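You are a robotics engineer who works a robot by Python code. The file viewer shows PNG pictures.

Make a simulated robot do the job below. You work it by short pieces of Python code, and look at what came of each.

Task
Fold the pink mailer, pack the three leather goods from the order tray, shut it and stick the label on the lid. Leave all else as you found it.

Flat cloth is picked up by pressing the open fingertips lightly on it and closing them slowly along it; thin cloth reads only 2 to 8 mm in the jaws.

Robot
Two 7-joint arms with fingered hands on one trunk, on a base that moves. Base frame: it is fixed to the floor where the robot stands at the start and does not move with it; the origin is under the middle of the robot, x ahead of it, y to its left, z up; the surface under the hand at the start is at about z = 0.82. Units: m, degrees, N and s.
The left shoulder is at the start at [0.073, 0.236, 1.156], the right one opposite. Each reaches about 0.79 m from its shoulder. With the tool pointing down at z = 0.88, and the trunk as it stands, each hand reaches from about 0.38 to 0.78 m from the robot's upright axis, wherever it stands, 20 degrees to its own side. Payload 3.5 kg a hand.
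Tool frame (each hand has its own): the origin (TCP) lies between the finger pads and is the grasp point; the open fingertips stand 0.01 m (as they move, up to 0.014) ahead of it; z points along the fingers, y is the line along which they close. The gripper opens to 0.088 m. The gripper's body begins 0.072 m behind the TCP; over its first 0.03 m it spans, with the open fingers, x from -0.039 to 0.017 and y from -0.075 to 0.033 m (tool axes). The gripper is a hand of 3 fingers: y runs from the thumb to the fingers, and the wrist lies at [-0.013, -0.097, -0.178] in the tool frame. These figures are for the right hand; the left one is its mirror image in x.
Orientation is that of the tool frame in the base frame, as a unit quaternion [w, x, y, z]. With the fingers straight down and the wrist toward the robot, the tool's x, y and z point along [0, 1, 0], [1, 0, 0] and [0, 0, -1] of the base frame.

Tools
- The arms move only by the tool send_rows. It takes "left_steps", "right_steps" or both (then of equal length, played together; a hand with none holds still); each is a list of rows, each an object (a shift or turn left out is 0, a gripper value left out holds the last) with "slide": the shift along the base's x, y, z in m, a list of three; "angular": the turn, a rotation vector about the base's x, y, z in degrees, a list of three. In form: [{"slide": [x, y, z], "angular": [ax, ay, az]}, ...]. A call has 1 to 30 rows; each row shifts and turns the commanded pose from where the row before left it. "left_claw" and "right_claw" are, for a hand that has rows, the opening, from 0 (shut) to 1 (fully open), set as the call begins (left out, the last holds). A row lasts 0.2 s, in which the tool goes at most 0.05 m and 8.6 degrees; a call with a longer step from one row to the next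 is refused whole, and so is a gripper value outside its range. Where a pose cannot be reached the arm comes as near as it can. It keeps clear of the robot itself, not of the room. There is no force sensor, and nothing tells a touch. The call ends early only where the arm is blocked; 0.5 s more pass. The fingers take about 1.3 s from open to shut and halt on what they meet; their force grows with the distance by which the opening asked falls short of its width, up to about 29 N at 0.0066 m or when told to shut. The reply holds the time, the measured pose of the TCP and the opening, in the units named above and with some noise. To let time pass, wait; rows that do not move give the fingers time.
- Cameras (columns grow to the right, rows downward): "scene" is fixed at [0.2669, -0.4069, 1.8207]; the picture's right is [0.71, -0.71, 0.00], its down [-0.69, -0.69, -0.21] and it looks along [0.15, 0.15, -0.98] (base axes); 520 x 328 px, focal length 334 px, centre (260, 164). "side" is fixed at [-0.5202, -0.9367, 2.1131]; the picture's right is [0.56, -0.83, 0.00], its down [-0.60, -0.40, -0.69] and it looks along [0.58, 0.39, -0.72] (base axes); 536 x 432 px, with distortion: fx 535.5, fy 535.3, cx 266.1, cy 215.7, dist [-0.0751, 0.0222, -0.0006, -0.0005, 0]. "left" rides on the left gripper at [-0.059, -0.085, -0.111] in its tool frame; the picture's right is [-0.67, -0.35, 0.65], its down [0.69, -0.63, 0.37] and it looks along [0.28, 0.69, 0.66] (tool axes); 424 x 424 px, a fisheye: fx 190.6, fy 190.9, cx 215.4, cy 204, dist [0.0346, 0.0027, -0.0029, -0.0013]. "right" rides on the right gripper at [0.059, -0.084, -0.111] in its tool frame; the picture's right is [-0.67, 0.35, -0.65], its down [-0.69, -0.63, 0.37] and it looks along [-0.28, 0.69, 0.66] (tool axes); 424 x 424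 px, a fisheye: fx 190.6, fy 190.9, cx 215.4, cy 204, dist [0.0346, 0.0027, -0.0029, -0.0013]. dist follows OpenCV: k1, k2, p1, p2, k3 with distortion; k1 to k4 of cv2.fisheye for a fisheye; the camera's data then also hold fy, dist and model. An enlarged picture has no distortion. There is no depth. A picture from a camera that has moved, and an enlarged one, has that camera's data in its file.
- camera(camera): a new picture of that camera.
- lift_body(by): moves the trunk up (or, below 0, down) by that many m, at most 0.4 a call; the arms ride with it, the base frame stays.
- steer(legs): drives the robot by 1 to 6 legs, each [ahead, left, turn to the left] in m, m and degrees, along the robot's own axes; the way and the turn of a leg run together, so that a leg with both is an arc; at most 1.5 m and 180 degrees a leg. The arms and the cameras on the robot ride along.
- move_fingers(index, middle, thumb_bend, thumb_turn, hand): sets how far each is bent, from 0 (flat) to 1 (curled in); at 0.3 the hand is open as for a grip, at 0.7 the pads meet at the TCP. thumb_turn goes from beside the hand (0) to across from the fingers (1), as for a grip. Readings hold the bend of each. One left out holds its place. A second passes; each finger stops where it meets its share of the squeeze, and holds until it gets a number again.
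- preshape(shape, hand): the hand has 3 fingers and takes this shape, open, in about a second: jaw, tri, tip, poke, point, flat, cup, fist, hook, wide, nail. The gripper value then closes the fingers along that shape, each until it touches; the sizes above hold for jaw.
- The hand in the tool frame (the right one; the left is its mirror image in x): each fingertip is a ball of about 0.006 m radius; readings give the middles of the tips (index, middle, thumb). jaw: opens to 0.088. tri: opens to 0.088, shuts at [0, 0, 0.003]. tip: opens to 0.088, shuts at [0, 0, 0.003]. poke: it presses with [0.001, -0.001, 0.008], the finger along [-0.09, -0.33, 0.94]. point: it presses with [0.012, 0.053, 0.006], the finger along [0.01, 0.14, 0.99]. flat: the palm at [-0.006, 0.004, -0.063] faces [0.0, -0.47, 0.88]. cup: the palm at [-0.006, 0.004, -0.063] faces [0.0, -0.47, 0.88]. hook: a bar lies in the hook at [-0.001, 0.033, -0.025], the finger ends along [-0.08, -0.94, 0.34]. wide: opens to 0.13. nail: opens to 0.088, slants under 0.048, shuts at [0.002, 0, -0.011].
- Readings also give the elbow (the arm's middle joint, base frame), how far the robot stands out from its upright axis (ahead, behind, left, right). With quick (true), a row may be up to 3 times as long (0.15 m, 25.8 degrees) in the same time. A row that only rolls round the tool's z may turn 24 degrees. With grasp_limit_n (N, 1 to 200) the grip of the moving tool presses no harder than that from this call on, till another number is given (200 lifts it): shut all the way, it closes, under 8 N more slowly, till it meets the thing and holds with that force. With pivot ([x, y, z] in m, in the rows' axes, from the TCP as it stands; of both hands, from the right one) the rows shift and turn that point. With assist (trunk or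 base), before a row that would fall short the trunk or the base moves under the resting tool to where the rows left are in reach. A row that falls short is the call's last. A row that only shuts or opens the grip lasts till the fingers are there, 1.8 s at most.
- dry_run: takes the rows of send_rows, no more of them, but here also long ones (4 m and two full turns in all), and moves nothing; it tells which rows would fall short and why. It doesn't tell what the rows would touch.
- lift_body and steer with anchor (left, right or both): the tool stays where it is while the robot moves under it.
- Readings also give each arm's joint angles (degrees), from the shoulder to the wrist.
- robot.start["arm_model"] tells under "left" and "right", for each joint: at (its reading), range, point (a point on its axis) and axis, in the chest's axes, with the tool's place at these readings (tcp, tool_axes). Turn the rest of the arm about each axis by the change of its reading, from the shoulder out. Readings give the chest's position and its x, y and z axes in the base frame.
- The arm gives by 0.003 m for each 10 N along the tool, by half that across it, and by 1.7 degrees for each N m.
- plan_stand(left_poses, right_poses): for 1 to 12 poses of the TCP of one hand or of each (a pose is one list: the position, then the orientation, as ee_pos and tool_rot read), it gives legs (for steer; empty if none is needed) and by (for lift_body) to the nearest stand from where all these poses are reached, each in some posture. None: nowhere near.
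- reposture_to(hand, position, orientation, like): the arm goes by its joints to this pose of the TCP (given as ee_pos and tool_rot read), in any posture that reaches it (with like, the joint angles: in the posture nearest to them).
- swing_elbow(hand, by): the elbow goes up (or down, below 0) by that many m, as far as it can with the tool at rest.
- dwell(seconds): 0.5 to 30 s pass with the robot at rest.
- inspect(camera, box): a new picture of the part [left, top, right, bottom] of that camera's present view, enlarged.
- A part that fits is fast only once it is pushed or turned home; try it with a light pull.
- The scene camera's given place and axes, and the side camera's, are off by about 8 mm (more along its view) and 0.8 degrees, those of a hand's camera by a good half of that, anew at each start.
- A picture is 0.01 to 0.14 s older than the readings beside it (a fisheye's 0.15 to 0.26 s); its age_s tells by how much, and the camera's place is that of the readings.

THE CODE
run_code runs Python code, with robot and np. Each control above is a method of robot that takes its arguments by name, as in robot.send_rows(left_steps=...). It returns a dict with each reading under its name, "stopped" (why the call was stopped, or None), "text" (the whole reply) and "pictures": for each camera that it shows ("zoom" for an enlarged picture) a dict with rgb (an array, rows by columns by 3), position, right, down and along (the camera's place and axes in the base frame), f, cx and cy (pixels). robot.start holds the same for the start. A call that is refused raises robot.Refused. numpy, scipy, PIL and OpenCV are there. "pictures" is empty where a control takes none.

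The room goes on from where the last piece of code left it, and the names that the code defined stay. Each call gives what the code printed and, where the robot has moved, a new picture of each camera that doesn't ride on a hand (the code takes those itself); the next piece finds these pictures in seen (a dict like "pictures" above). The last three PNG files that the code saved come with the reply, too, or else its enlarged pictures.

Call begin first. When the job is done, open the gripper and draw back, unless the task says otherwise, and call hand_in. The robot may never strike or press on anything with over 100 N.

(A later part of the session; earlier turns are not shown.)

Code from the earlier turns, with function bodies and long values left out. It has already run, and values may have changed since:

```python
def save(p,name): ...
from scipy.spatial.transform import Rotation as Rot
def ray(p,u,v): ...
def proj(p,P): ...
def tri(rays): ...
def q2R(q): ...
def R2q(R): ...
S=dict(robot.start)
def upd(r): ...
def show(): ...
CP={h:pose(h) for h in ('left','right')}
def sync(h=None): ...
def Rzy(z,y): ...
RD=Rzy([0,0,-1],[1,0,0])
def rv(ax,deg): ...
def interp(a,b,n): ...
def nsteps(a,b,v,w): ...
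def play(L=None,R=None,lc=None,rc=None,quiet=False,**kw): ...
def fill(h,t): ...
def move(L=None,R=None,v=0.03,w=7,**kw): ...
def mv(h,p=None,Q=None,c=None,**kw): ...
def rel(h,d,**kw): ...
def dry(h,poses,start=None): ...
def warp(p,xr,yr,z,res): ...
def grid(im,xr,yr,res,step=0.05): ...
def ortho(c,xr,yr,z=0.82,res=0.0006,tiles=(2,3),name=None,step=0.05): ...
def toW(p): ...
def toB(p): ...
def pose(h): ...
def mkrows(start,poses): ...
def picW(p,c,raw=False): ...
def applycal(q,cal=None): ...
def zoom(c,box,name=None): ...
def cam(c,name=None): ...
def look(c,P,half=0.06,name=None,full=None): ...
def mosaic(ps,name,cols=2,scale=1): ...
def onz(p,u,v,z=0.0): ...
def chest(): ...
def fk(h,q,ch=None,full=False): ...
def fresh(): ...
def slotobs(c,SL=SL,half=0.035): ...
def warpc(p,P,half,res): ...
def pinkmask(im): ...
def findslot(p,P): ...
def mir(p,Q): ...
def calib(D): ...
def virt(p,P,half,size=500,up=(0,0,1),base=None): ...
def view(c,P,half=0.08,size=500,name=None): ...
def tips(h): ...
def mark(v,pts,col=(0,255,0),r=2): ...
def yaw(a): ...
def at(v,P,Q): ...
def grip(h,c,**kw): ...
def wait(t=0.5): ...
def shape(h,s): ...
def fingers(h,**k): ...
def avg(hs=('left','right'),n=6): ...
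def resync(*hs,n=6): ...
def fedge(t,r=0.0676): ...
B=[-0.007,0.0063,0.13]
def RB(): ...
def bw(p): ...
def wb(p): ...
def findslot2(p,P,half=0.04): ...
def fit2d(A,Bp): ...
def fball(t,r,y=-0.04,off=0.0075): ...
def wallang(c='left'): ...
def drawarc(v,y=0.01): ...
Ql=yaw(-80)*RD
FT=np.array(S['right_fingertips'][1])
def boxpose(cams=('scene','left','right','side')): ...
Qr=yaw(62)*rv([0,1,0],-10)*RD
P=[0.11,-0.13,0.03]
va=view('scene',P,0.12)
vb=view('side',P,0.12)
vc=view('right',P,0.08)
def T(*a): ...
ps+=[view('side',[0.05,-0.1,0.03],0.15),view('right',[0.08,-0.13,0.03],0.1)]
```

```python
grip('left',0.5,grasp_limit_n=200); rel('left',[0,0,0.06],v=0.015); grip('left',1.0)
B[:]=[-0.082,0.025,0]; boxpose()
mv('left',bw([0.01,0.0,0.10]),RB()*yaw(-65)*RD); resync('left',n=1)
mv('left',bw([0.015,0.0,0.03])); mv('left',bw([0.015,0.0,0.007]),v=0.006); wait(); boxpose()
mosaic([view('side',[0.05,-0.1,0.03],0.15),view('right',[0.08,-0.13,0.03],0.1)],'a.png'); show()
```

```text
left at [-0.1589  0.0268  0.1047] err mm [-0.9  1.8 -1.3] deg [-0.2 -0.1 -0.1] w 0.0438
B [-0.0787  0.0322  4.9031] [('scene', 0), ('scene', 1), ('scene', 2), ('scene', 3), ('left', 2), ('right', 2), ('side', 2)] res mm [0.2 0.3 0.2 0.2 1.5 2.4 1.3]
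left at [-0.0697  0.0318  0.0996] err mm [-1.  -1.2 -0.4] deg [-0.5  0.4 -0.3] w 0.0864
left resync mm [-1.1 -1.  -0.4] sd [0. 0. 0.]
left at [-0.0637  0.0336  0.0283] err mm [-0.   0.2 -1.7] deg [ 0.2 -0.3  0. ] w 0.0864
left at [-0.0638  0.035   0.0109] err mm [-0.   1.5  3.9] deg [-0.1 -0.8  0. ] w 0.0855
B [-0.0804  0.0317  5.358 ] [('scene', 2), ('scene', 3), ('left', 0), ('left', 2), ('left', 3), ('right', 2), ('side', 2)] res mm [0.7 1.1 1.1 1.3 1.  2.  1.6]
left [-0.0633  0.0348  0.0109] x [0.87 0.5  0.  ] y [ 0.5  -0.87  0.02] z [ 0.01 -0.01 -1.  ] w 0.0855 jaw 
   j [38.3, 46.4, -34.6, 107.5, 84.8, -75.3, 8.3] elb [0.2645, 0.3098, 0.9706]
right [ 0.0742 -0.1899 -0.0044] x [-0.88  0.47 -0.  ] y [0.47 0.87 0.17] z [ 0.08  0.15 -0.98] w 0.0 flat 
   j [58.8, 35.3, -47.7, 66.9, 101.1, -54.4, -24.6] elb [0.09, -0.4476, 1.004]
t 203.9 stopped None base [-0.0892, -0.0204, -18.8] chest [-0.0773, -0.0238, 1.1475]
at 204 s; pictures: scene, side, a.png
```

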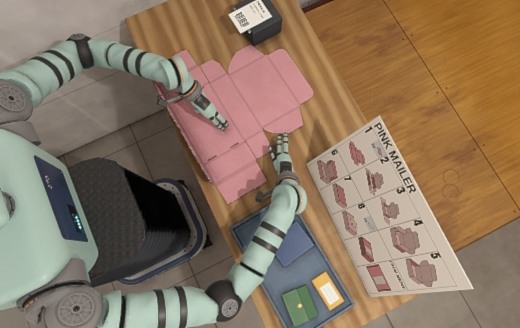

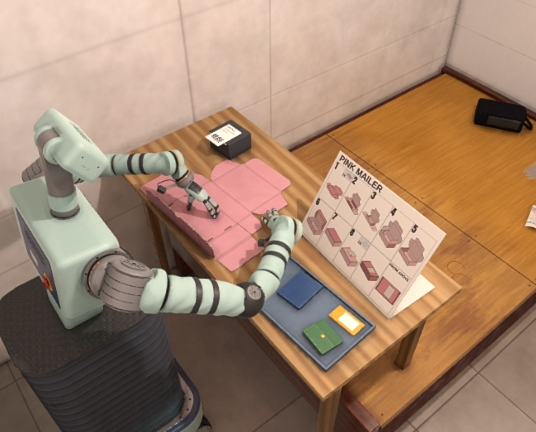

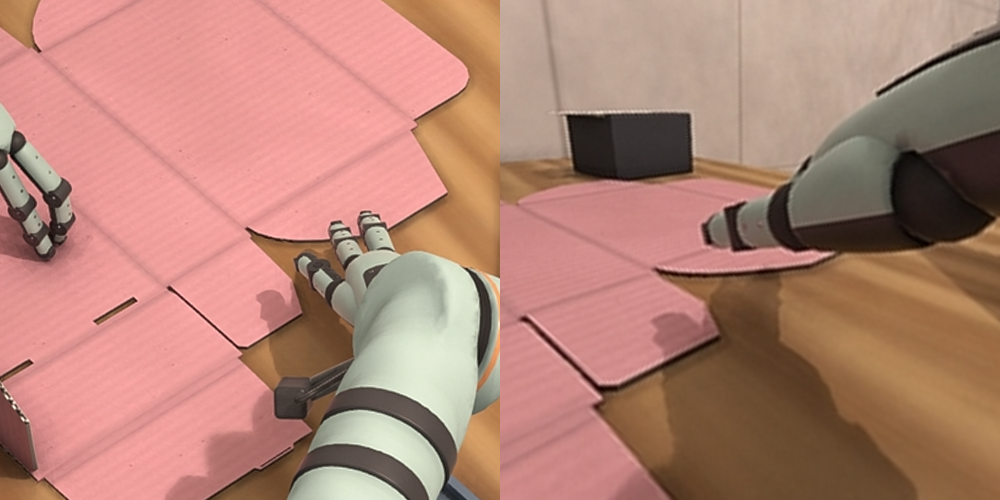

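```python
CP['right']=(CP['right'][0]+[0,0,0.0025],CP['right'][1])
move(R=at(FT,[0.085,-0.21,0.06],Qr),v=0.02)
rel('left',[0,0,0.02],v=0.01); rel('left',[0,0,0.075]); grip('left',0.45)
mv('left',bw([-0.0745,0.0,0.10]),RB()*RD); mv('left',bw([-0.0745,0.0,0.042]),v=0.015)
grip('left',0.0,grasp_limit_n=15); wait()
mv('left',[-0.152,0.035,0.046],RD,v=0.008,w=1.2); wait(); B[:]=[-0.077,0.035,0]; boxpose()
Qr=yaw(72)*rv([1,0,0],8)*rv([0,1,0],-22)*RD
HP={'cam':[0.059,-0.084,-0.111],'flange':[-0.013,-0.055,-0.12],'wrist':[-0.013,-0.097,-0.178],'idx':[0.009,0.082,-0.02],'th':[0.033,0.048,-0.039]}
t=at(FT,[0.116,-0.10,0.012],Qr)
for k,v in HP.items(): print(k,t[0]+t[1].apply(v))
print(dry('right',[at(FT,[0.09,-0.19,0.03],Qr),t]))
```

```text
right at [ 0.0356 -0.2804  0.0297] err mm [-1.9  0.7  0.8] deg [-0.   0.1  0.6] w 0.0
left at [-0.0635  0.0349  0.0264] err mm [ 0.2  1.4 -0.6] deg [ 0.5 -0.3 -0. ] w 0.0864
left at [-0.0636  0.037   0.1015] err mm [ 0.1  3.5 -0.5] deg [ 0.5 -0.3 -0. ] w 0.0864
left at [-0.1538  0.025   0.0991] err mm [ 0.7  0.3 -0.9] deg [0.1 0.2 0. ] w 0.039
left at [-0.1533  0.0272  0.0397] err mm [ 1.3  2.5 -2.3] deg [ 0.2  0.4 -0.1] w 0.039
left at [-0.1518  0.0372  0.0456] err mm [ 0.2  2.2 -0.4] deg [0.2 0.1 0.2] w 0.0001
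B [-0.0827  0.0396  3.2449] [('scene', 0), ('scene', 1), ('scene', 2), ('scene', 3), ('left', 2), ('right', 2), ('side', 0), ('side', 2)] res mm [0.4 1.2 1.1 0.9 2.2 2.5 0.3 1.4]
cam [-0.0052 -0.2669  0.0445]
flange [ 0.0724 -0.2674  0.0535]
wrist [ 0.0587 -0.3268  0.0911]
idx [ 0.097  -0.1025  0.0155]
th [ 0.0631 -0.1321  0.0237]
every row is in reach
right fingertips at the last pose, as now bent (base frame): [[0.507, -0.224, 0.836], [0.527, -0.228, 0.833], [0.466, -0.241, 0.845]]
at 217 s; pictures: scene, side, 686_zoom.png, 687_zoom.png, 688_zoom.png
```

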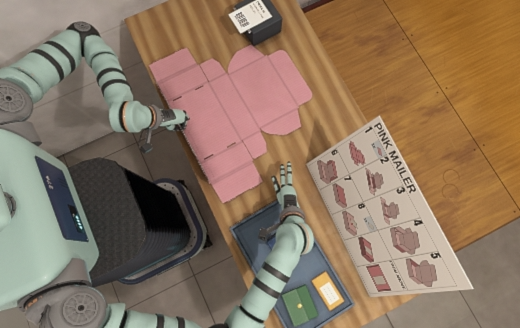

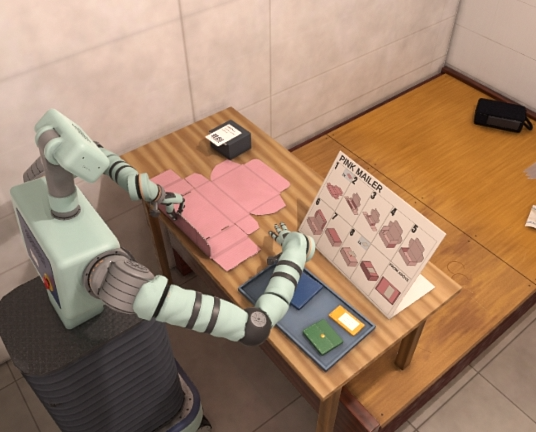

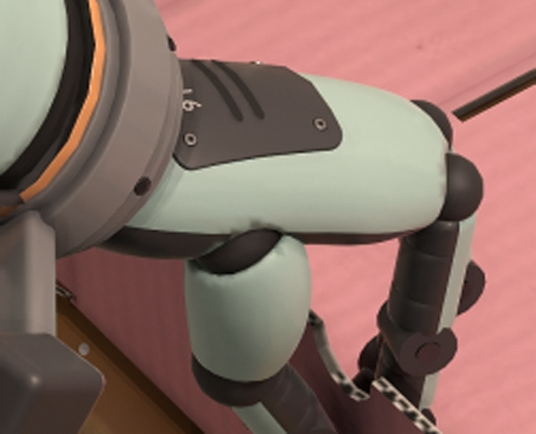

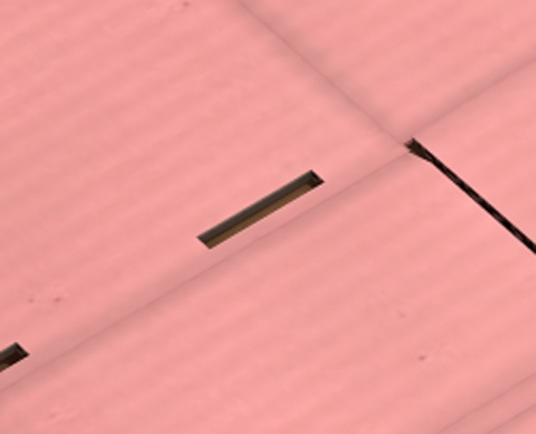

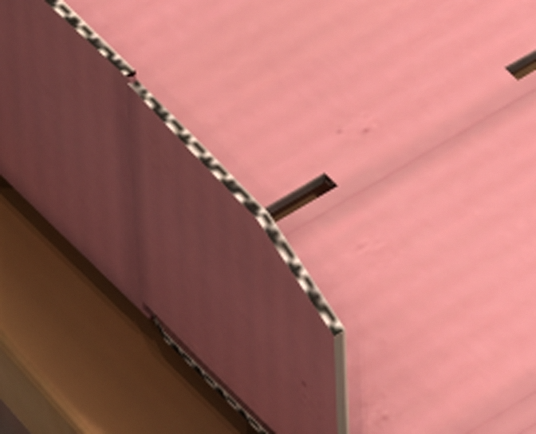

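```python
Qr=yaw(72)*rv([1,0,0],8)*rv([0,1,0],-19)*RD
mv('left',None,yaw(-4)*RD,w=1.5)
move(R=at(FT,[0.09,-0.20,0.05],Qr))
mv('left',[-0.14,0.035,0.16],rv([0,1,0],15)*yaw(-4)*RD,v=0.012); wait()
P=[0.11,-0.11,0.03]
va=view('scene',P,0.12);vb=view('side',P,0.12);vc=view('right',P,0.08)
mosaic([va,vb,vc],'a.png',cols=3)
```

```text
left at [-0.1517  0.0368  0.0459] err mm [ 0.3  1.8 -0.1] deg [0.4 0.3 0.3] w 0.0001
right at [ 0.0506 -0.2711  0.0082] err mm [-1.  -0.3  0.6] deg [0.1 0.2 0.3] w 0.0
left at [-0.1397  0.0351  0.1598] err mm [ 0.3  0.1 -0.2] deg [0.4 0.3 0.2] w 0.0001
at 222 s; pictures: scene, side, a.png
```

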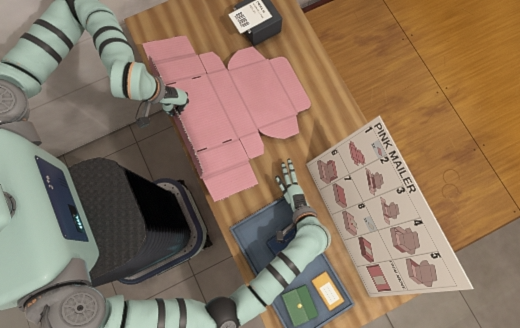

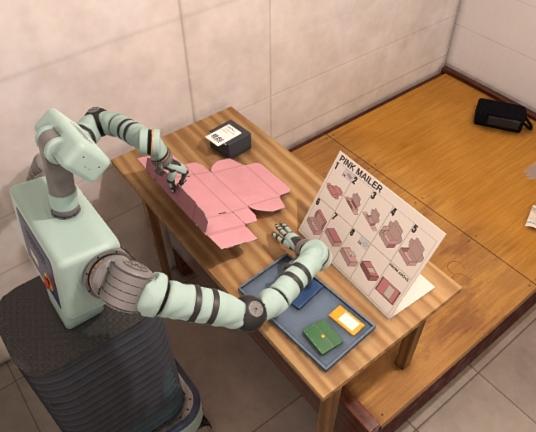

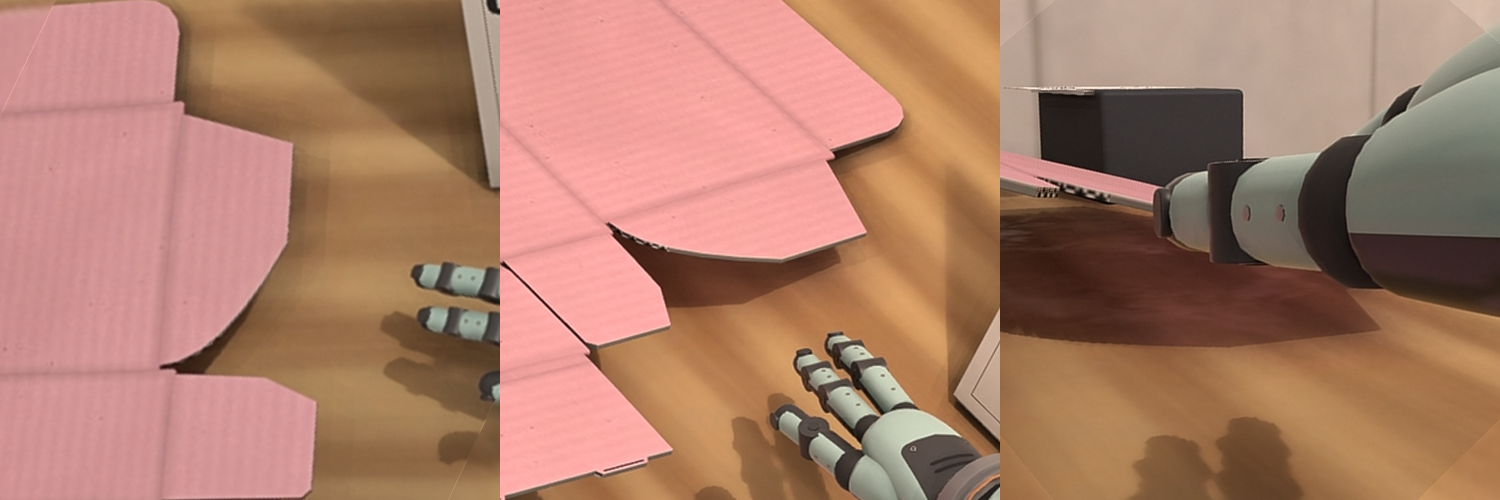

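```python
Pn=T((va,288,243),(vb,281,259))[0]; print(Pn,T((va,293,144),(vb,366,232)),T((va,160,368),(vb,108,222)))
move(R=at(FT,[Pn[0]-0.003,Pn[1]-0.03,0.016],Qr),v=0.015); move(R=at(FT,[Pn[0]+0.02,Pn[1]+0.052,0.013],Qr),v=0.008); wait()
ps=[view('side',[0.11,-0.13,0.03],0.1),view('right',[0.11,-0.11,0.03],0.08)]
move(L=([-0.150,0.035,0.043],yaw(-4)*RD),R=at(FT,[Pn[0]+0.026,Pn[1]+0.052,0.014],Qr),v=0.01); wait()
ps+=[view('side',[0.05,-0.1,0.03],0.15),view('right',[0.08,-0.11,0.03],0.1)]
mosaic(ps,'a.png')
```

```text
[ 0.1111 -0.1316  0.0405] (array([ 0.1627, -0.1314,  0.0272]), array([1.2, 1.2])) (array([ 0.0518, -0.0737,  0.0555]), array([1.1, 1.1]))
right at [ 0.0705 -0.2319 -0.0263] err mm [0.7 0.5 0.1] deg [0.  0.1 0.2] w 0.0
right at [ 0.0933 -0.1492 -0.0314] err mm [ 0.5  1.2 -2. ] deg [0.  0.2 0.3] w 0.0
left at [-0.1488  0.0361  0.0727] err mm [ 1.2  1.1 29.7] deg [0.3 4.3 0.1] w 0.0001
right at [ 0.096  -0.1493 -0.0293] err mm [-2.7  1.  -0.9] deg [0.  0.1 0.2] w 0.0
at 229 s; pictures: scene, side, a.png
```

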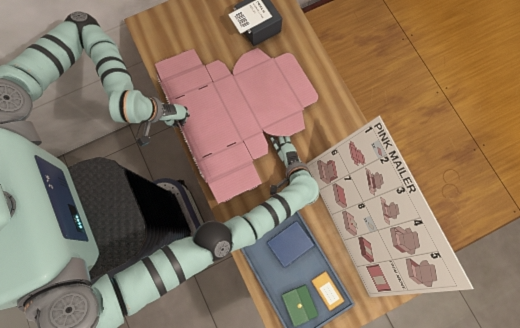

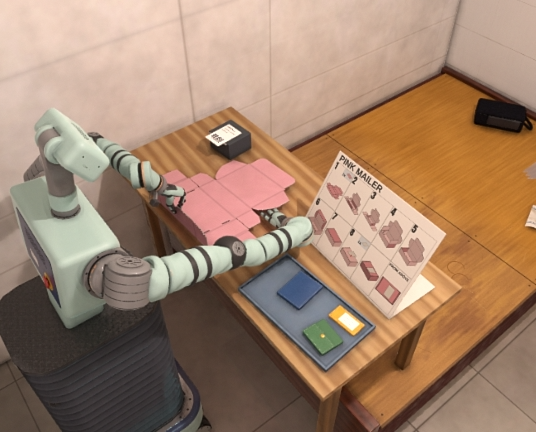

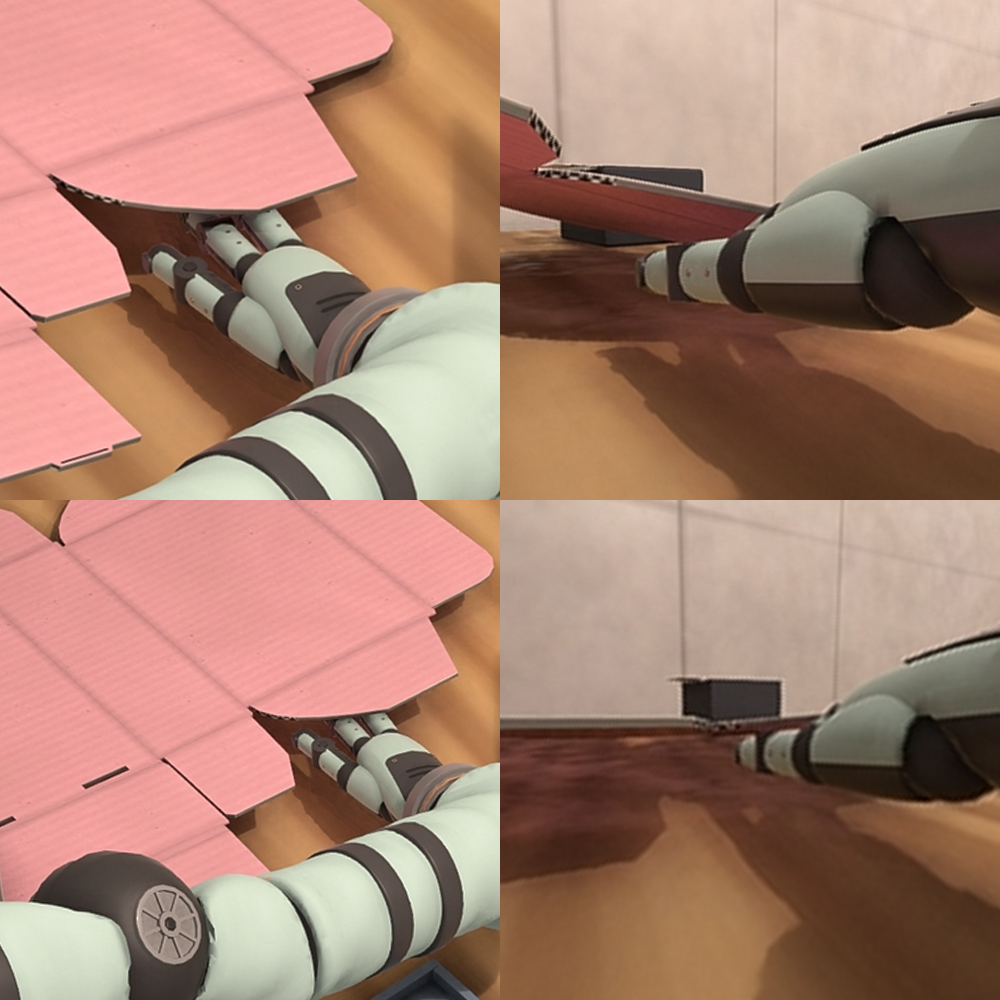

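```python
show(); print(S['stands out'],S['trunk travel left (down, up)']); print([k for k in S.keys()])
print(dry('right',[(CP['right'][0]+[0.004,0,0],CP['right'][1])]))
```

```text
left [-0.1488  0.0362  0.073 ] x [ 0.07  1.   -0.  ] y [ 0.99 -0.07 -0.07] z [-0.07  0.   -1.  ] w 0.0001 jaw 
   j [51.7, 54.0, -53.1, 139.4, 76.8, -119.3, 118.9] elb [0.2996, 0.3091, 1.0302]
right [ 0.096  -0.1491 -0.0292] x [-0.94  0.3   0.14] y [0.33 0.89 0.32] z [-0.03  0.35 -0.94] w 0.0 flat 
   j [72.7, 12.7, -35.9, 11.1, 130.9, -73.8, -65.2] elb [0.1717, -0.3396, 1.0386]
t 229.1 stopped None base [-0.0892, -0.0204, -18.8] chest [-0.0771, -0.0247, 1.1485]
[0.682, 0.26, 0.505, 0.303] [-0.225, 0.23]
['stopped', 'text', 'time', 'left_ee_pos', 'left_tool_rot', 'left_gripper_width', 'left_shape', 'left_bend', 'left_fingertips', 'left_joint angles', 'left_elbow', 'right_ee_pos', 'right_tool_rot', 'right_gripper_width', 'right_shape', 'right_bend', 'right_fingertips', 'right_joint angles', 'right_elbow', 'trunk travel left (down, up)', 'robot x, y, heading', 'stands out', 'chest position', 'chest axes', 'pictures', 'arm_model', "right joints allow a turn about the tool's z of", "left joints allow a turn about the tool's z of", 'stopped in row 6 (left hand)', 'right hand out of reach, approached as far as the arm can']
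right hand would fall short: row 1 (row 1: the arm is stretched; short by 0.004 m and 0.0 degrees; the last pose is in reach with the trunk moved by -0.1 m; with assist the robot looks for a place from which the rows are in reach)
right fingertips at the last pose, as now bent (base frame): [[0.533, -0.212, 0.838], [0.554, -0.216, 0.834], [0.493, -0.228, 0.848]]
at 229 s; pictures: scene, side
```

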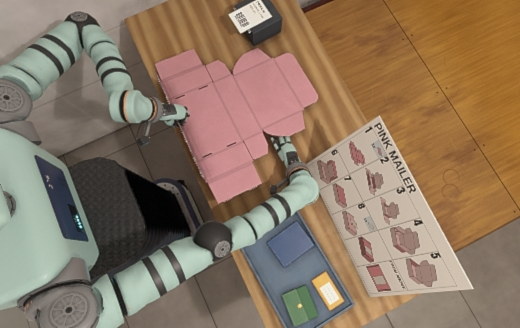

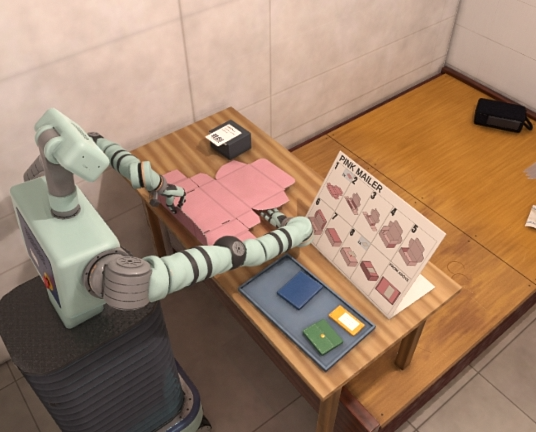

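```python
def play(L=None,R=None,lc=None,rc=None,quiet=False,**kw):
    n=len(L) if L else len(R)
    for i in range(0,n,30):
        a=dict(kw)
        if L: a['left_steps']=mkrows(CP['left'],L[i:i+30])
        if R: a['right_steps']=mkrows(CP['right'],R[i:i+30])
        if i==0:
            if lc is not None: a['left_claw']=float(lc)
            if rc is not None: a['right_claw']=float(rc)
        r=upd(robot.send_rows(**a))
        odd=[l for l in r['text'].split('\n') if any(s in l for s in ('reach','short','stopped','blocked','not played'))]
        if r['stopped'] or odd:
            print('STOPPED:',r['stopped'],odd)
            for h,X in (('left',L),('right',R)):
                if X: sync(h)
            raise RuntimeError('move ended early')
        if L: CP['left']=(np.array(L[i:i+30][-1][0]),L[i:i+30][-1][1])
        if R: CP['right']=(np.array(R[i:i+30][-1][0]),R[i:i+30][-1][1])
    if not quiet:
        for h,X in (('left',L),('right',R)):
            if X:
                p,Q=pose(h); print(h,'at',p,'err mm',((p-CP[h][0])*1000).round(1),'deg',np.degrees((Q*CP[h][1].inv()).as_rotvec()).round(1),'w',S[h+'_gripper_width'])
    return True
sync()
mv('left',[-0.150,0.035,0.043],yaw(-4)*RD,v=0.008); wait()
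ps=[view('side',[0.05,-0.1,0.03],0.15)]
grip('left',0.15,grasp_limit_n=200); wait(1)
ps+=[view('side',[0.05,-0.1,0.03],0.15),view('right',[0.08,-0.11,0.03],0.1)]
mosaic(ps,'a.png',cols=3)
```

```text
left at [-0.1495  0.0355  0.0412] err mm [ 0.5  0.5 -1.8] deg [ 0.2 -0.5 -0. ] w 0.0001
at 233 s; pictures: scene, side, a.png
```

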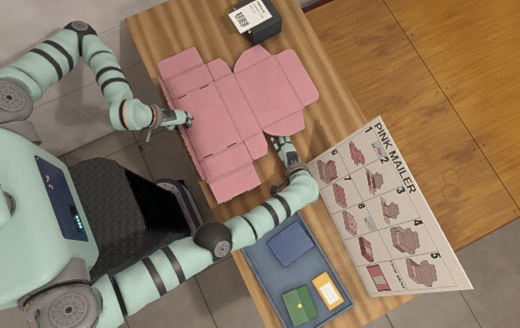

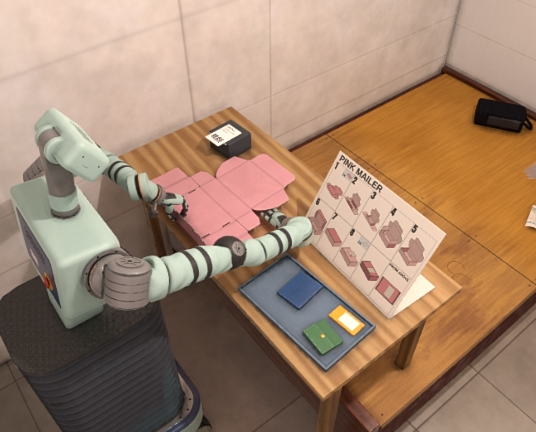

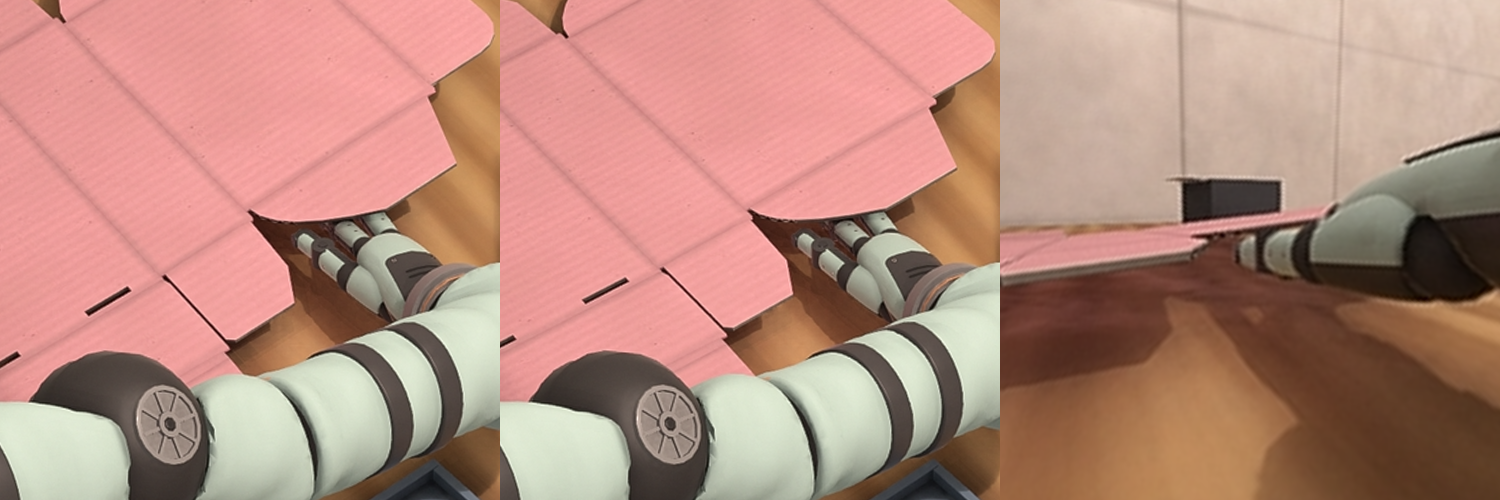

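```python
grip('left',0.45); rel('left',[0,0,0.06],v=0.02); grip('left',1.0)
B[:]=[-0.076,0.035,0]
mv('left',bw([0.01,0.0,0.10]),RB()*yaw(-65)*RD)
mv('left',bw([0.015,0.0,0.045])); mv('left',bw([0.015,0.0,0.007]),v=0.005); wait(); boxpose()
mosaic([view('side',[0.05,-0.1,0.03],0.15),view('right',[0.08,-0.11,0.03],0.1),view('scene',[0.08,-0.1,0.03],0.15)],'a.png',cols=3); print(wb(tips('right')[1]))
```

```text
left at [-0.1511  0.0352  0.0987] err mm [-1.1  0.2 -4.3] deg [ 0.1 -0.4 -0.1] w 0.0391
left at [-0.064   0.0351  0.1008] err mm [2.  0.1 0.8] deg [-0.6 -0.1  0.2] w 0.0869
left at [-0.059   0.0356  0.0446] err mm [ 2.   0.6 -0.4] deg [-0.5 -0.2  0.2] w 0.0869
left at [-0.06    0.0337  0.0099] err mm [ 1.  -1.3  2.9] deg [-1.  -0.6  0.4] w 0.0864
B [-0.0761  0.0344  0.3131] [('scene', 2), ('scene', 3), ('left', 0), ('left', 2), ('left', 3), ('side', 2)] res mm [1.3 2.  0.4 2.  2.1 1.1]
[ 0.2096 -0.1133  0.0118]
at 244 s; pictures: scene, side, a.png
```

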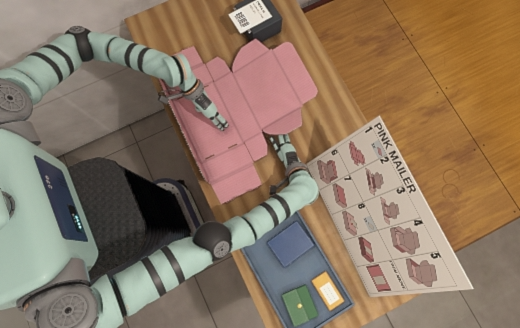

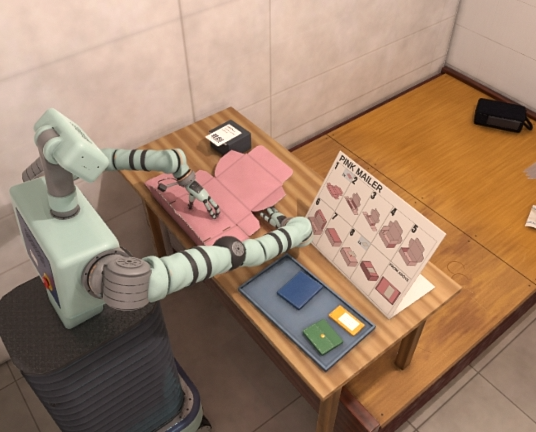

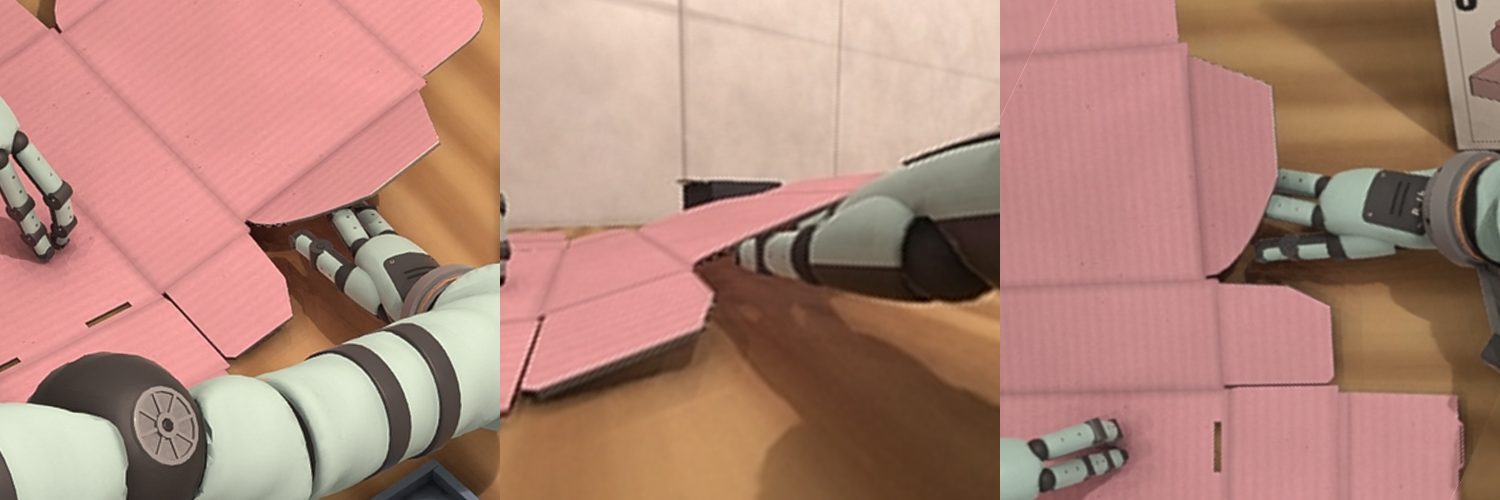

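```python
def bball(t,r,y,off=0.008):
    t=np.radians(t); return bw(np.array([0.074,y,0.0015])+r*np.array([np.cos(t),0,np.sin(t)])+off*np.array([np.sin(t),0,-np.cos(t)]))
Q2=yaw(80)*rv([1,0,0],0)*rv([0,1,0],-24)*RD
a=CP['right']; b=at(FT,bball(20,0.135,-0.105),Qr); c=at(FT,bball(35,0.13,-0.085),Q2)
print(dry('right',[b,c]))
move(R=b,v=0.01); move(R=c,v=0.01,w=3); wait()
mosaic([view('side',[0.05,-0.05,0.06],0.2),view('right',[0.08,-0.09,0.06],0.12),view('scene',[0.08,-0.1,0.06],0.2)],'a.png',cols=3); show()
```

```text
every row is in reach
right fingertips at the last pose, as now bent (base frame): [[0.514, -0.179, 0.894], [0.536, -0.179, 0.89], [0.475, -0.2, 0.895]]
right at [ 0.0885 -0.1417 -0.0012] err mm [-1.2 -1.5  1.1] deg [ 0.  -0.1 -0.2] w 0.0808
right at [ 0.0856 -0.1212  0.018 ] err mm [-2.4  0.8 -0.7] deg [ 0.3  0.  -0.3] w 0.0808
left [-0.0592  0.035   0.01  ] x [0.9  0.43 0.  ] y [ 0.43 -0.9   0.02] z [ 0.01 -0.02 -1.  ] w 0.0791 jaw 
   j [41.8, 49.5, -39.2, 105.5, 89.5, -70.4, 1.8] elb [0.2756, 0.3133, 0.9885]
right [ 0.0852 -0.1209  0.0182] x [-0.98  0.18  0.  ] y [0.16 0.9  0.41] z [ 0.07  0.4  -0.91] w 0.0808 flat 
   j [65.8, 22.6, -43.1, 42.2, 131.7, -66.6, -60.5] elb [0.1417, -0.3895, 1.0141]
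t 246.7 stopped None base [-0.0892, -0.0204, -18.8] chest [-0.0769, -0.0227, 1.1471]
at 248 s; pictures: scene, side, a.png
```

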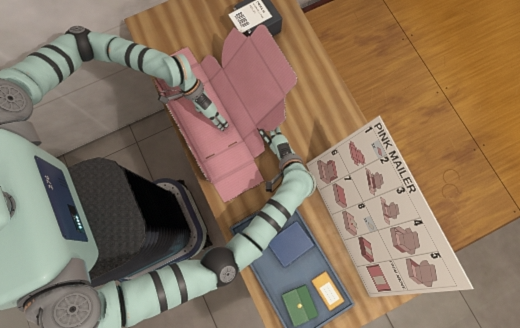

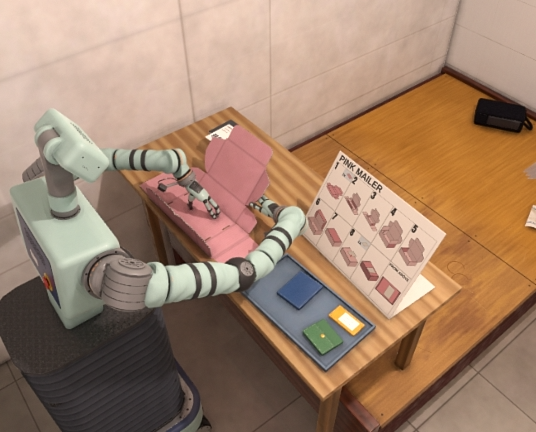

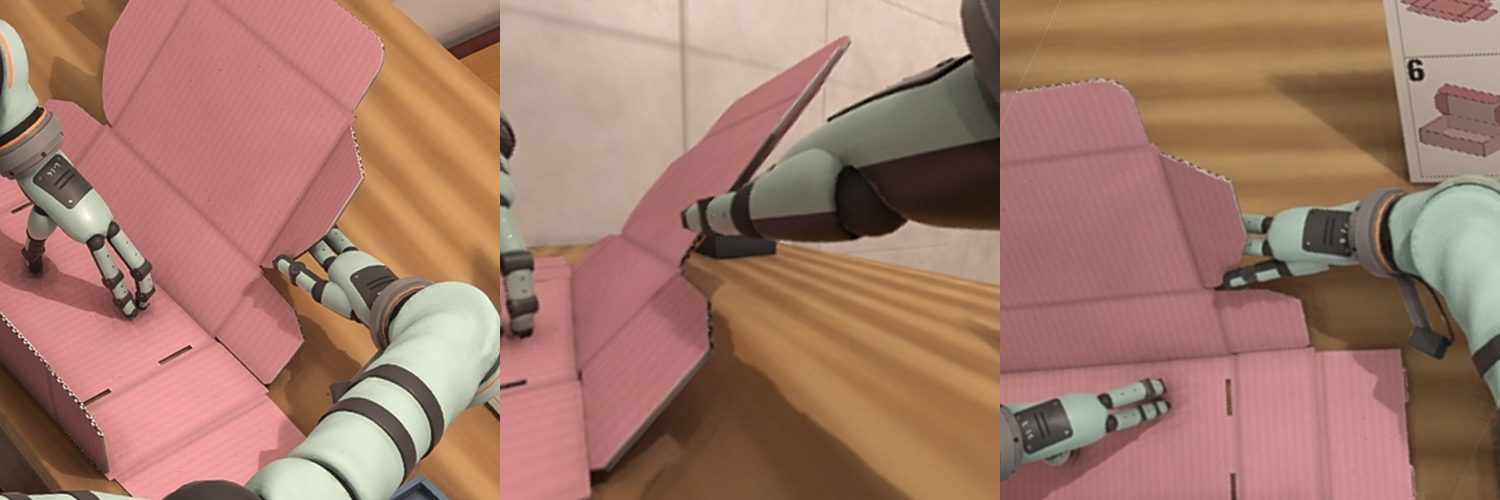

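```python
IT=np.array(S['right_fingertips'][0]); print(wb(tips('right')))
Q3=yaw(88)*rv([0,1,0],-24)*RD
st=CP['right']
path=[at(IT,bball(t,0.118,-0.086),Rot.from_rotvec((Q3*Q2.inv()).as_rotvec()*min(1,(t-42)/18))*Q2) for t in np.linspace(45,72,8)]
print(wb(bball(45,0.118,-0.086)),dry('right',path))
play(R=path); wait()
mosaic([view('side',[0.02,-0.03,0.1],0.22),view('right',[0.03,-0.09,0.1],0.14),view('left',[0.03,-0.04,0.08],0.14)],'a.png',cols=3); boxpose(('scene','left'))
```

```text
[[ 0.1616 -0.0911  0.0696]
 [ 0.182  -0.085   0.068 ]
 [ 0.1291 -0.1242  0.0752]]
[ 0.1631 -0.086   0.0793] every row is in reach
right fingertips at the last pose, as now bent (base frame): [[0.472, -0.158, 0.933], [0.493, -0.156, 0.931], [0.435, -0.185, 0.937]]
right at [ 0.0499 -0.1187  0.0593] err mm [-1.2 -3.1 -0.8] deg [ 0.1 -0.3 -0.1] w 0.0808
B [-0.0822  0.0395  6.1782] [('scene', 2), ('scene', 3), ('left', 0), ('left', 2), ('left', 3)] res mm [1.7 1.4 1.1 1.3 1.5]
at 254 s; pictures: scene, side, a.png
```

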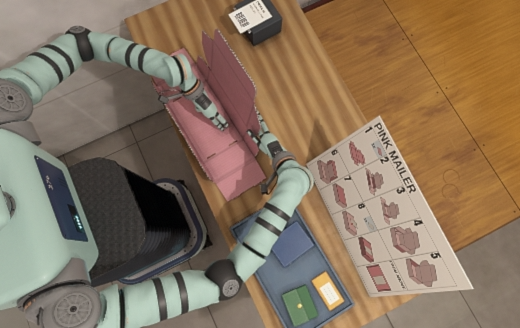

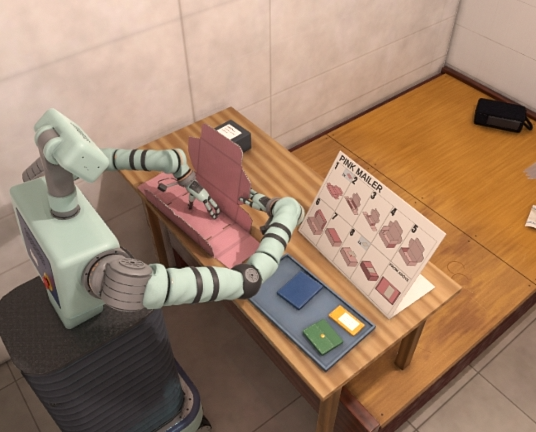

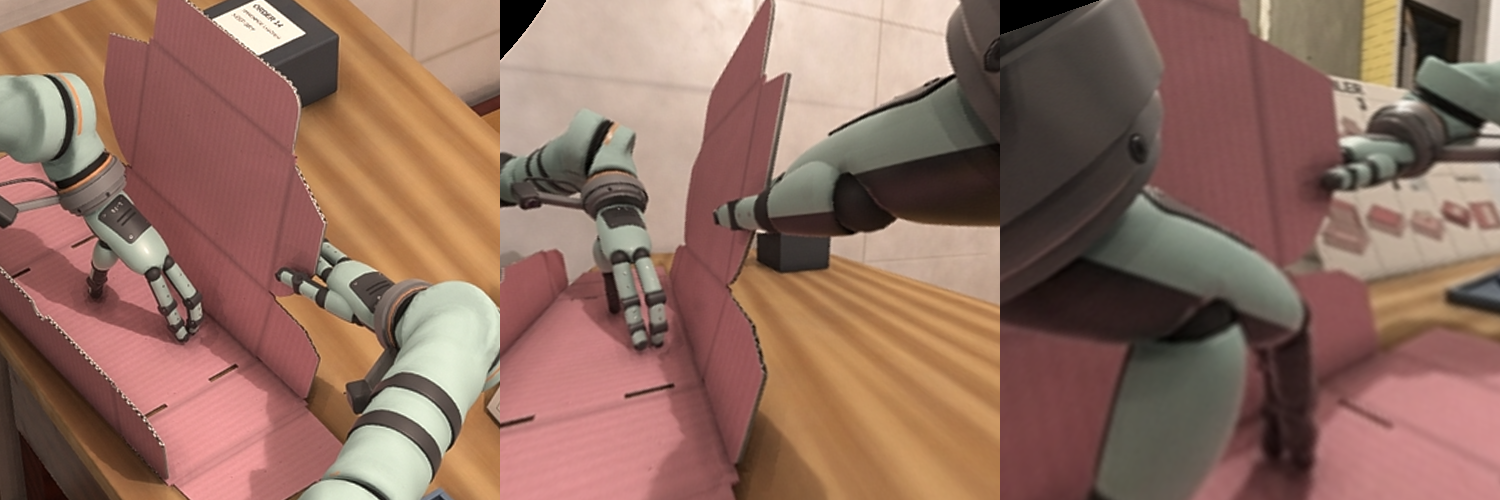

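```python
print(wb(tips('right')))
Q3=yaw(90)*rv([0,1,0],-24)*RD
play(R=[at(IT,bball(t,0.118,-0.095),Q3) for t in np.linspace(70,44,7)]); wait()
rel('left',[0,0,0.015],v=0.006); rel('left',[-0.01,0.02,0.075]); wait(); boxpose()
mosaic([view('side',[0.02,-0.03,0.06],0.22),view('right',[0.03,-0.09,0.06],0.14)],'a.png',cols=3)
Ql=RB()*yaw(-32)*rv([0,1,0],-1.5)*RD
print(dry('left',[(bw([0,0.222,0.1]),Ql),(bw([0,0.222,0.005]),Ql)]))
```

```text
[[ 0.1132 -0.103   0.1171]
 [ 0.1337 -0.0977  0.1103]
 [ 0.0853 -0.1377  0.1162]]
STOPPED: None ['right hand out of reach, approached as far as the arm can: row 5 (row 5: the arm is stretched; short by 0.004 m and 0.0 degrees)']
Traceback (most recent call last):
  File "code48", line 4, in <module>
    play(R=[at(IT,bball(t,0.118,-0.095),Q3) for t in np.linspace(70,44,7)]); wait()
    ~~~~^^^^^^^^^^^^^^^^^^^^^^^^^^^^^^^^^^^^^^^^^^^^^^^^^^^^^^^^^^^^^^^^^^^
  File "code44", line 17, in play
    raise RuntimeError('move ended early')
RuntimeError: move ended early
at 256 s; pictures: scene, side
```

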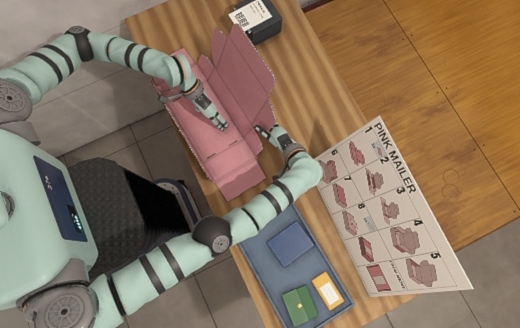

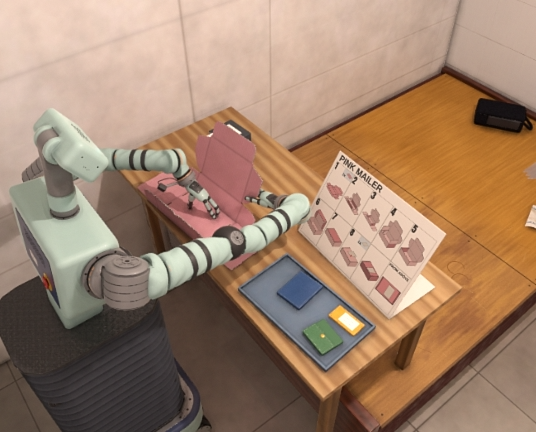

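```python
l0=CP['left']
r=upd(robot.lift_body(by=-0.06,anchor='both')); print(r['text'][:200]); wait(); show(); print(toW(S['left_elbow']),toW(S['right_elbow']))
sync()
Q3=yaw(86)*rv([0,1,0],-24)*RD
path=[at(IT,bball(t,0.118,-0.095),Q3) for t in np.linspace(50,38,4)]
print(dry('right',path))
```

```text
time: 257.3
left_ee_pos: [0.4043, -0.0446, 0.8316]
left_tool_rot: [0.011, 0.998, 0.056, 0.003]
left_gripper_width: 0.0869
left_shape: jaw
left_bend: [0.31, 0.29, 0.29, 0.97]
left_fingertips: [[-0.0053
left [-0.0601  0.0347  0.0116] x [0.9  0.43 0.01] y [ 0.43 -0.9   0.02] z [ 0.02 -0.02 -1.  ] w 0.0824 jaw 
   j [48.6, 56.6, -35.4, 116.0, 95.1, -76.2, 12.4] elb [0.3034, 0.3225, 0.9565]
right [ 0.0842 -0.1037  0.0433] x [-1. -0.  0.] y [0.   0.91 0.41] z [-0.    0.41 -0.91] w 0.0808 flat 
   j [75.0, 28.6, -42.7, 53.5, 135.8, -77.3, -48.5] elb [0.1712, -0.4152, 0.9853]
t 257.8 stopped None base [-0.0892, -0.0204, -18.8] chest [-0.055, -0.0311, 1.0867]
[-0.2734  0.3504  0.1365] [-0.1621 -0.3908  0.1653]
every row is in reach
right fingertips at the last pose, as now bent (base frame): [[0.532, -0.163, 0.886], [0.554, -0.161, 0.885], [0.496, -0.188, 0.89]]
at 258 s; pictures: scene, side
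```

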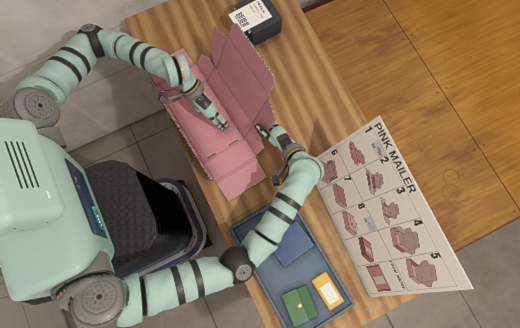

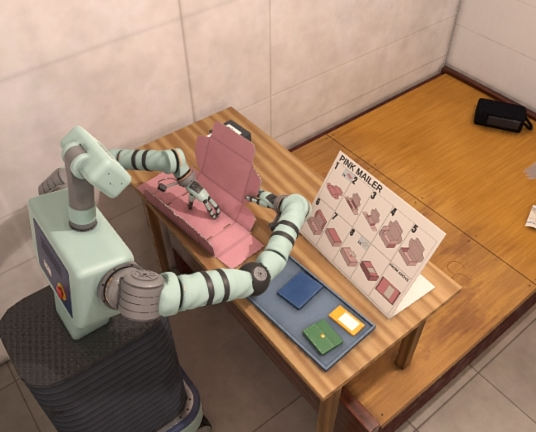

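```python
play(R=path); wait()
rel('left',[0,0,0.02],v=0.006); rel('left',[-0.01,0.02,0.075]); resync('left',n=1); boxpose()
mosaic([view('side',[0.02,-0.03,0.06],0.22),view('right',[0.03,-0.09,0.06],0.14)],'a.png',cols=3)
Ql=RB()*yaw(-32)*rv([0,1,0],-1.5)*RD
print(dry('left',[(bw([0,0.222,0.1]),Ql),(bw([0,0.222,0.005]),Ql)]))
```

```text
right at [ 0.1048 -0.1018  0.0184] err mm [-0.5 -0.4  1.8] deg [0.5 0.5 0.3] w 0.0003
left at [-0.0606  0.0348  0.0262] err mm [-0.5  0.2 -5.4] deg [ 0.7  0.7 -0.1] w 0.0869
left at [-0.0711  0.0538  0.1024] err mm [-1.  -0.8 -4.2] deg [ 0.7  0.7 -0.1] w 0.0869
left resync mm [-1.2 -1.  -4.4] sd [0. 0. 0.]
B [-0.0749  0.0468  5.9531] [('scene', 2), ('scene', 3), ('left', 0), ('left', 1), ('side', 0), ('side', 2)] res mm [1.3 1.4 1.9 0.7 2.  1.6]
every row is in reach
left fingertips at the last pose, as now bent (base frame): [[0.475, 0.151, 0.822], [0.487, 0.16, 0.822], [0.409, 0.225, 0.822]]
at 263 s; pictures: scene, side, a.png
```

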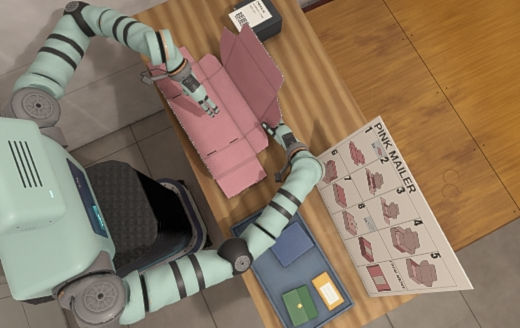

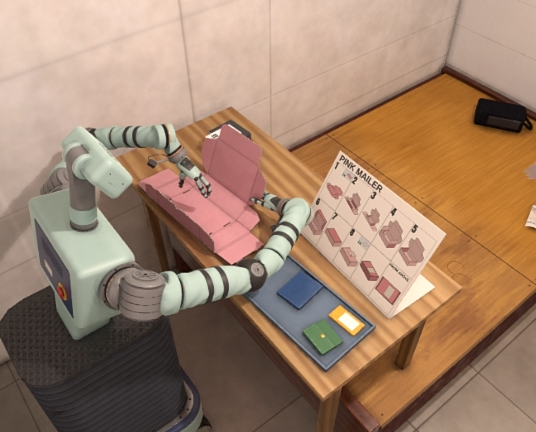

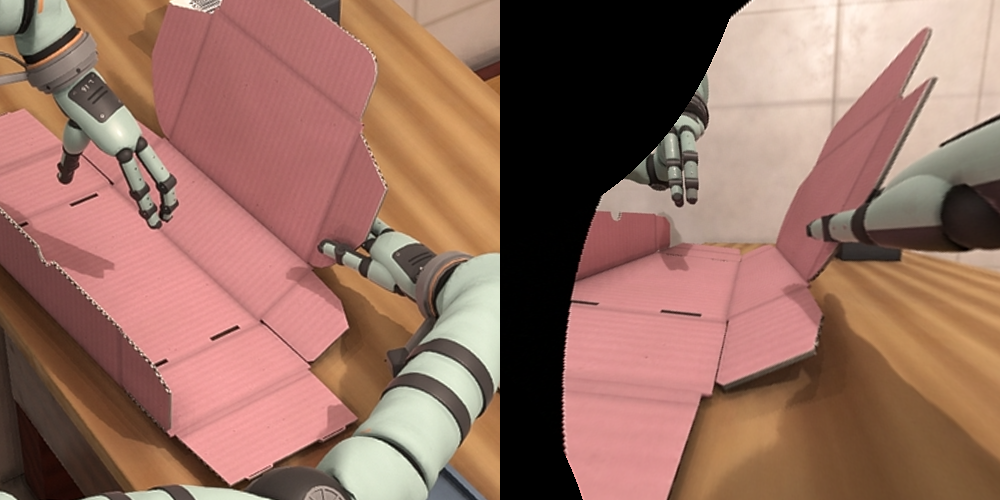

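```python
mv('left',bw([0,0.222,0.1]),Ql); resync('left',n=1); mv('left',bw([0.0,0.222,0.025])); mv('left',bw([0.0,0.222,0.004]),v=0.005); wait()
print(wb(tips('left')),S['left_bend'],toW(S['left_elbow'])); boxpose(('scene','left','side'))
Q3=RB()*yaw(84)*rv([0,1,0],-24)*RD
print(wb(tips('right')))
path=[at(IT,bball(t,0.112,-0.097),Q3) for t in np.linspace(42,95,14)]
print(dry('right',path))
```

```text
left at [-0.0968  0.2708  0.0993] err mm [ 1.1  3.1 -0.7] deg [-0.1 -0.1  0. ] w 0.0869
left resync mm [ 1.1  3.1 -0.8] sd [0. 0. 0.]
left at [-0.0978  0.2673  0.026 ] err mm [ 0.1 -0.3  1. ] deg [ 0.  0. -0.] w 0.0869
left at [-0.0978  0.2658  0.011 ] err mm [ 0.1 -1.8  7. ] deg [ 0.  -0.7  0.1] w 0.0858
[[ 0.0377  0.1906  0.0094]
 [ 0.0473  0.201   0.0099]
 [-0.0436  0.2479  0.0082]] [0.31, 0.3, 0.29, 0.98] [-0.4447  0.4385  0.221 ]
B [-0.0699  0.0493  4.9848] [('scene', 0), ('scene', 1), ('scene', 2), ('scene', 3), ('left', 0), ('left', 2), ('side', 0), ('side', 2)] res mm [0.5 0.5 0.6 0.4 1.6 2.  0.4 1.8]
[[ 0.1605 -0.0967  0.0684]
 [ 0.18   -0.0918  0.0661]
 [ 0.1335 -0.1309  0.0732]]
every row is in reach
right fingertips at the last pose, as now bent (base frame): [[0.447, -0.138, 0.933], [0.468, -0.136, 0.93], [0.414, -0.166, 0.937]]
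at 269 s; pictures: scene, side, 840_zoom.png, 841_zoom.png, 842_zoom.png
```

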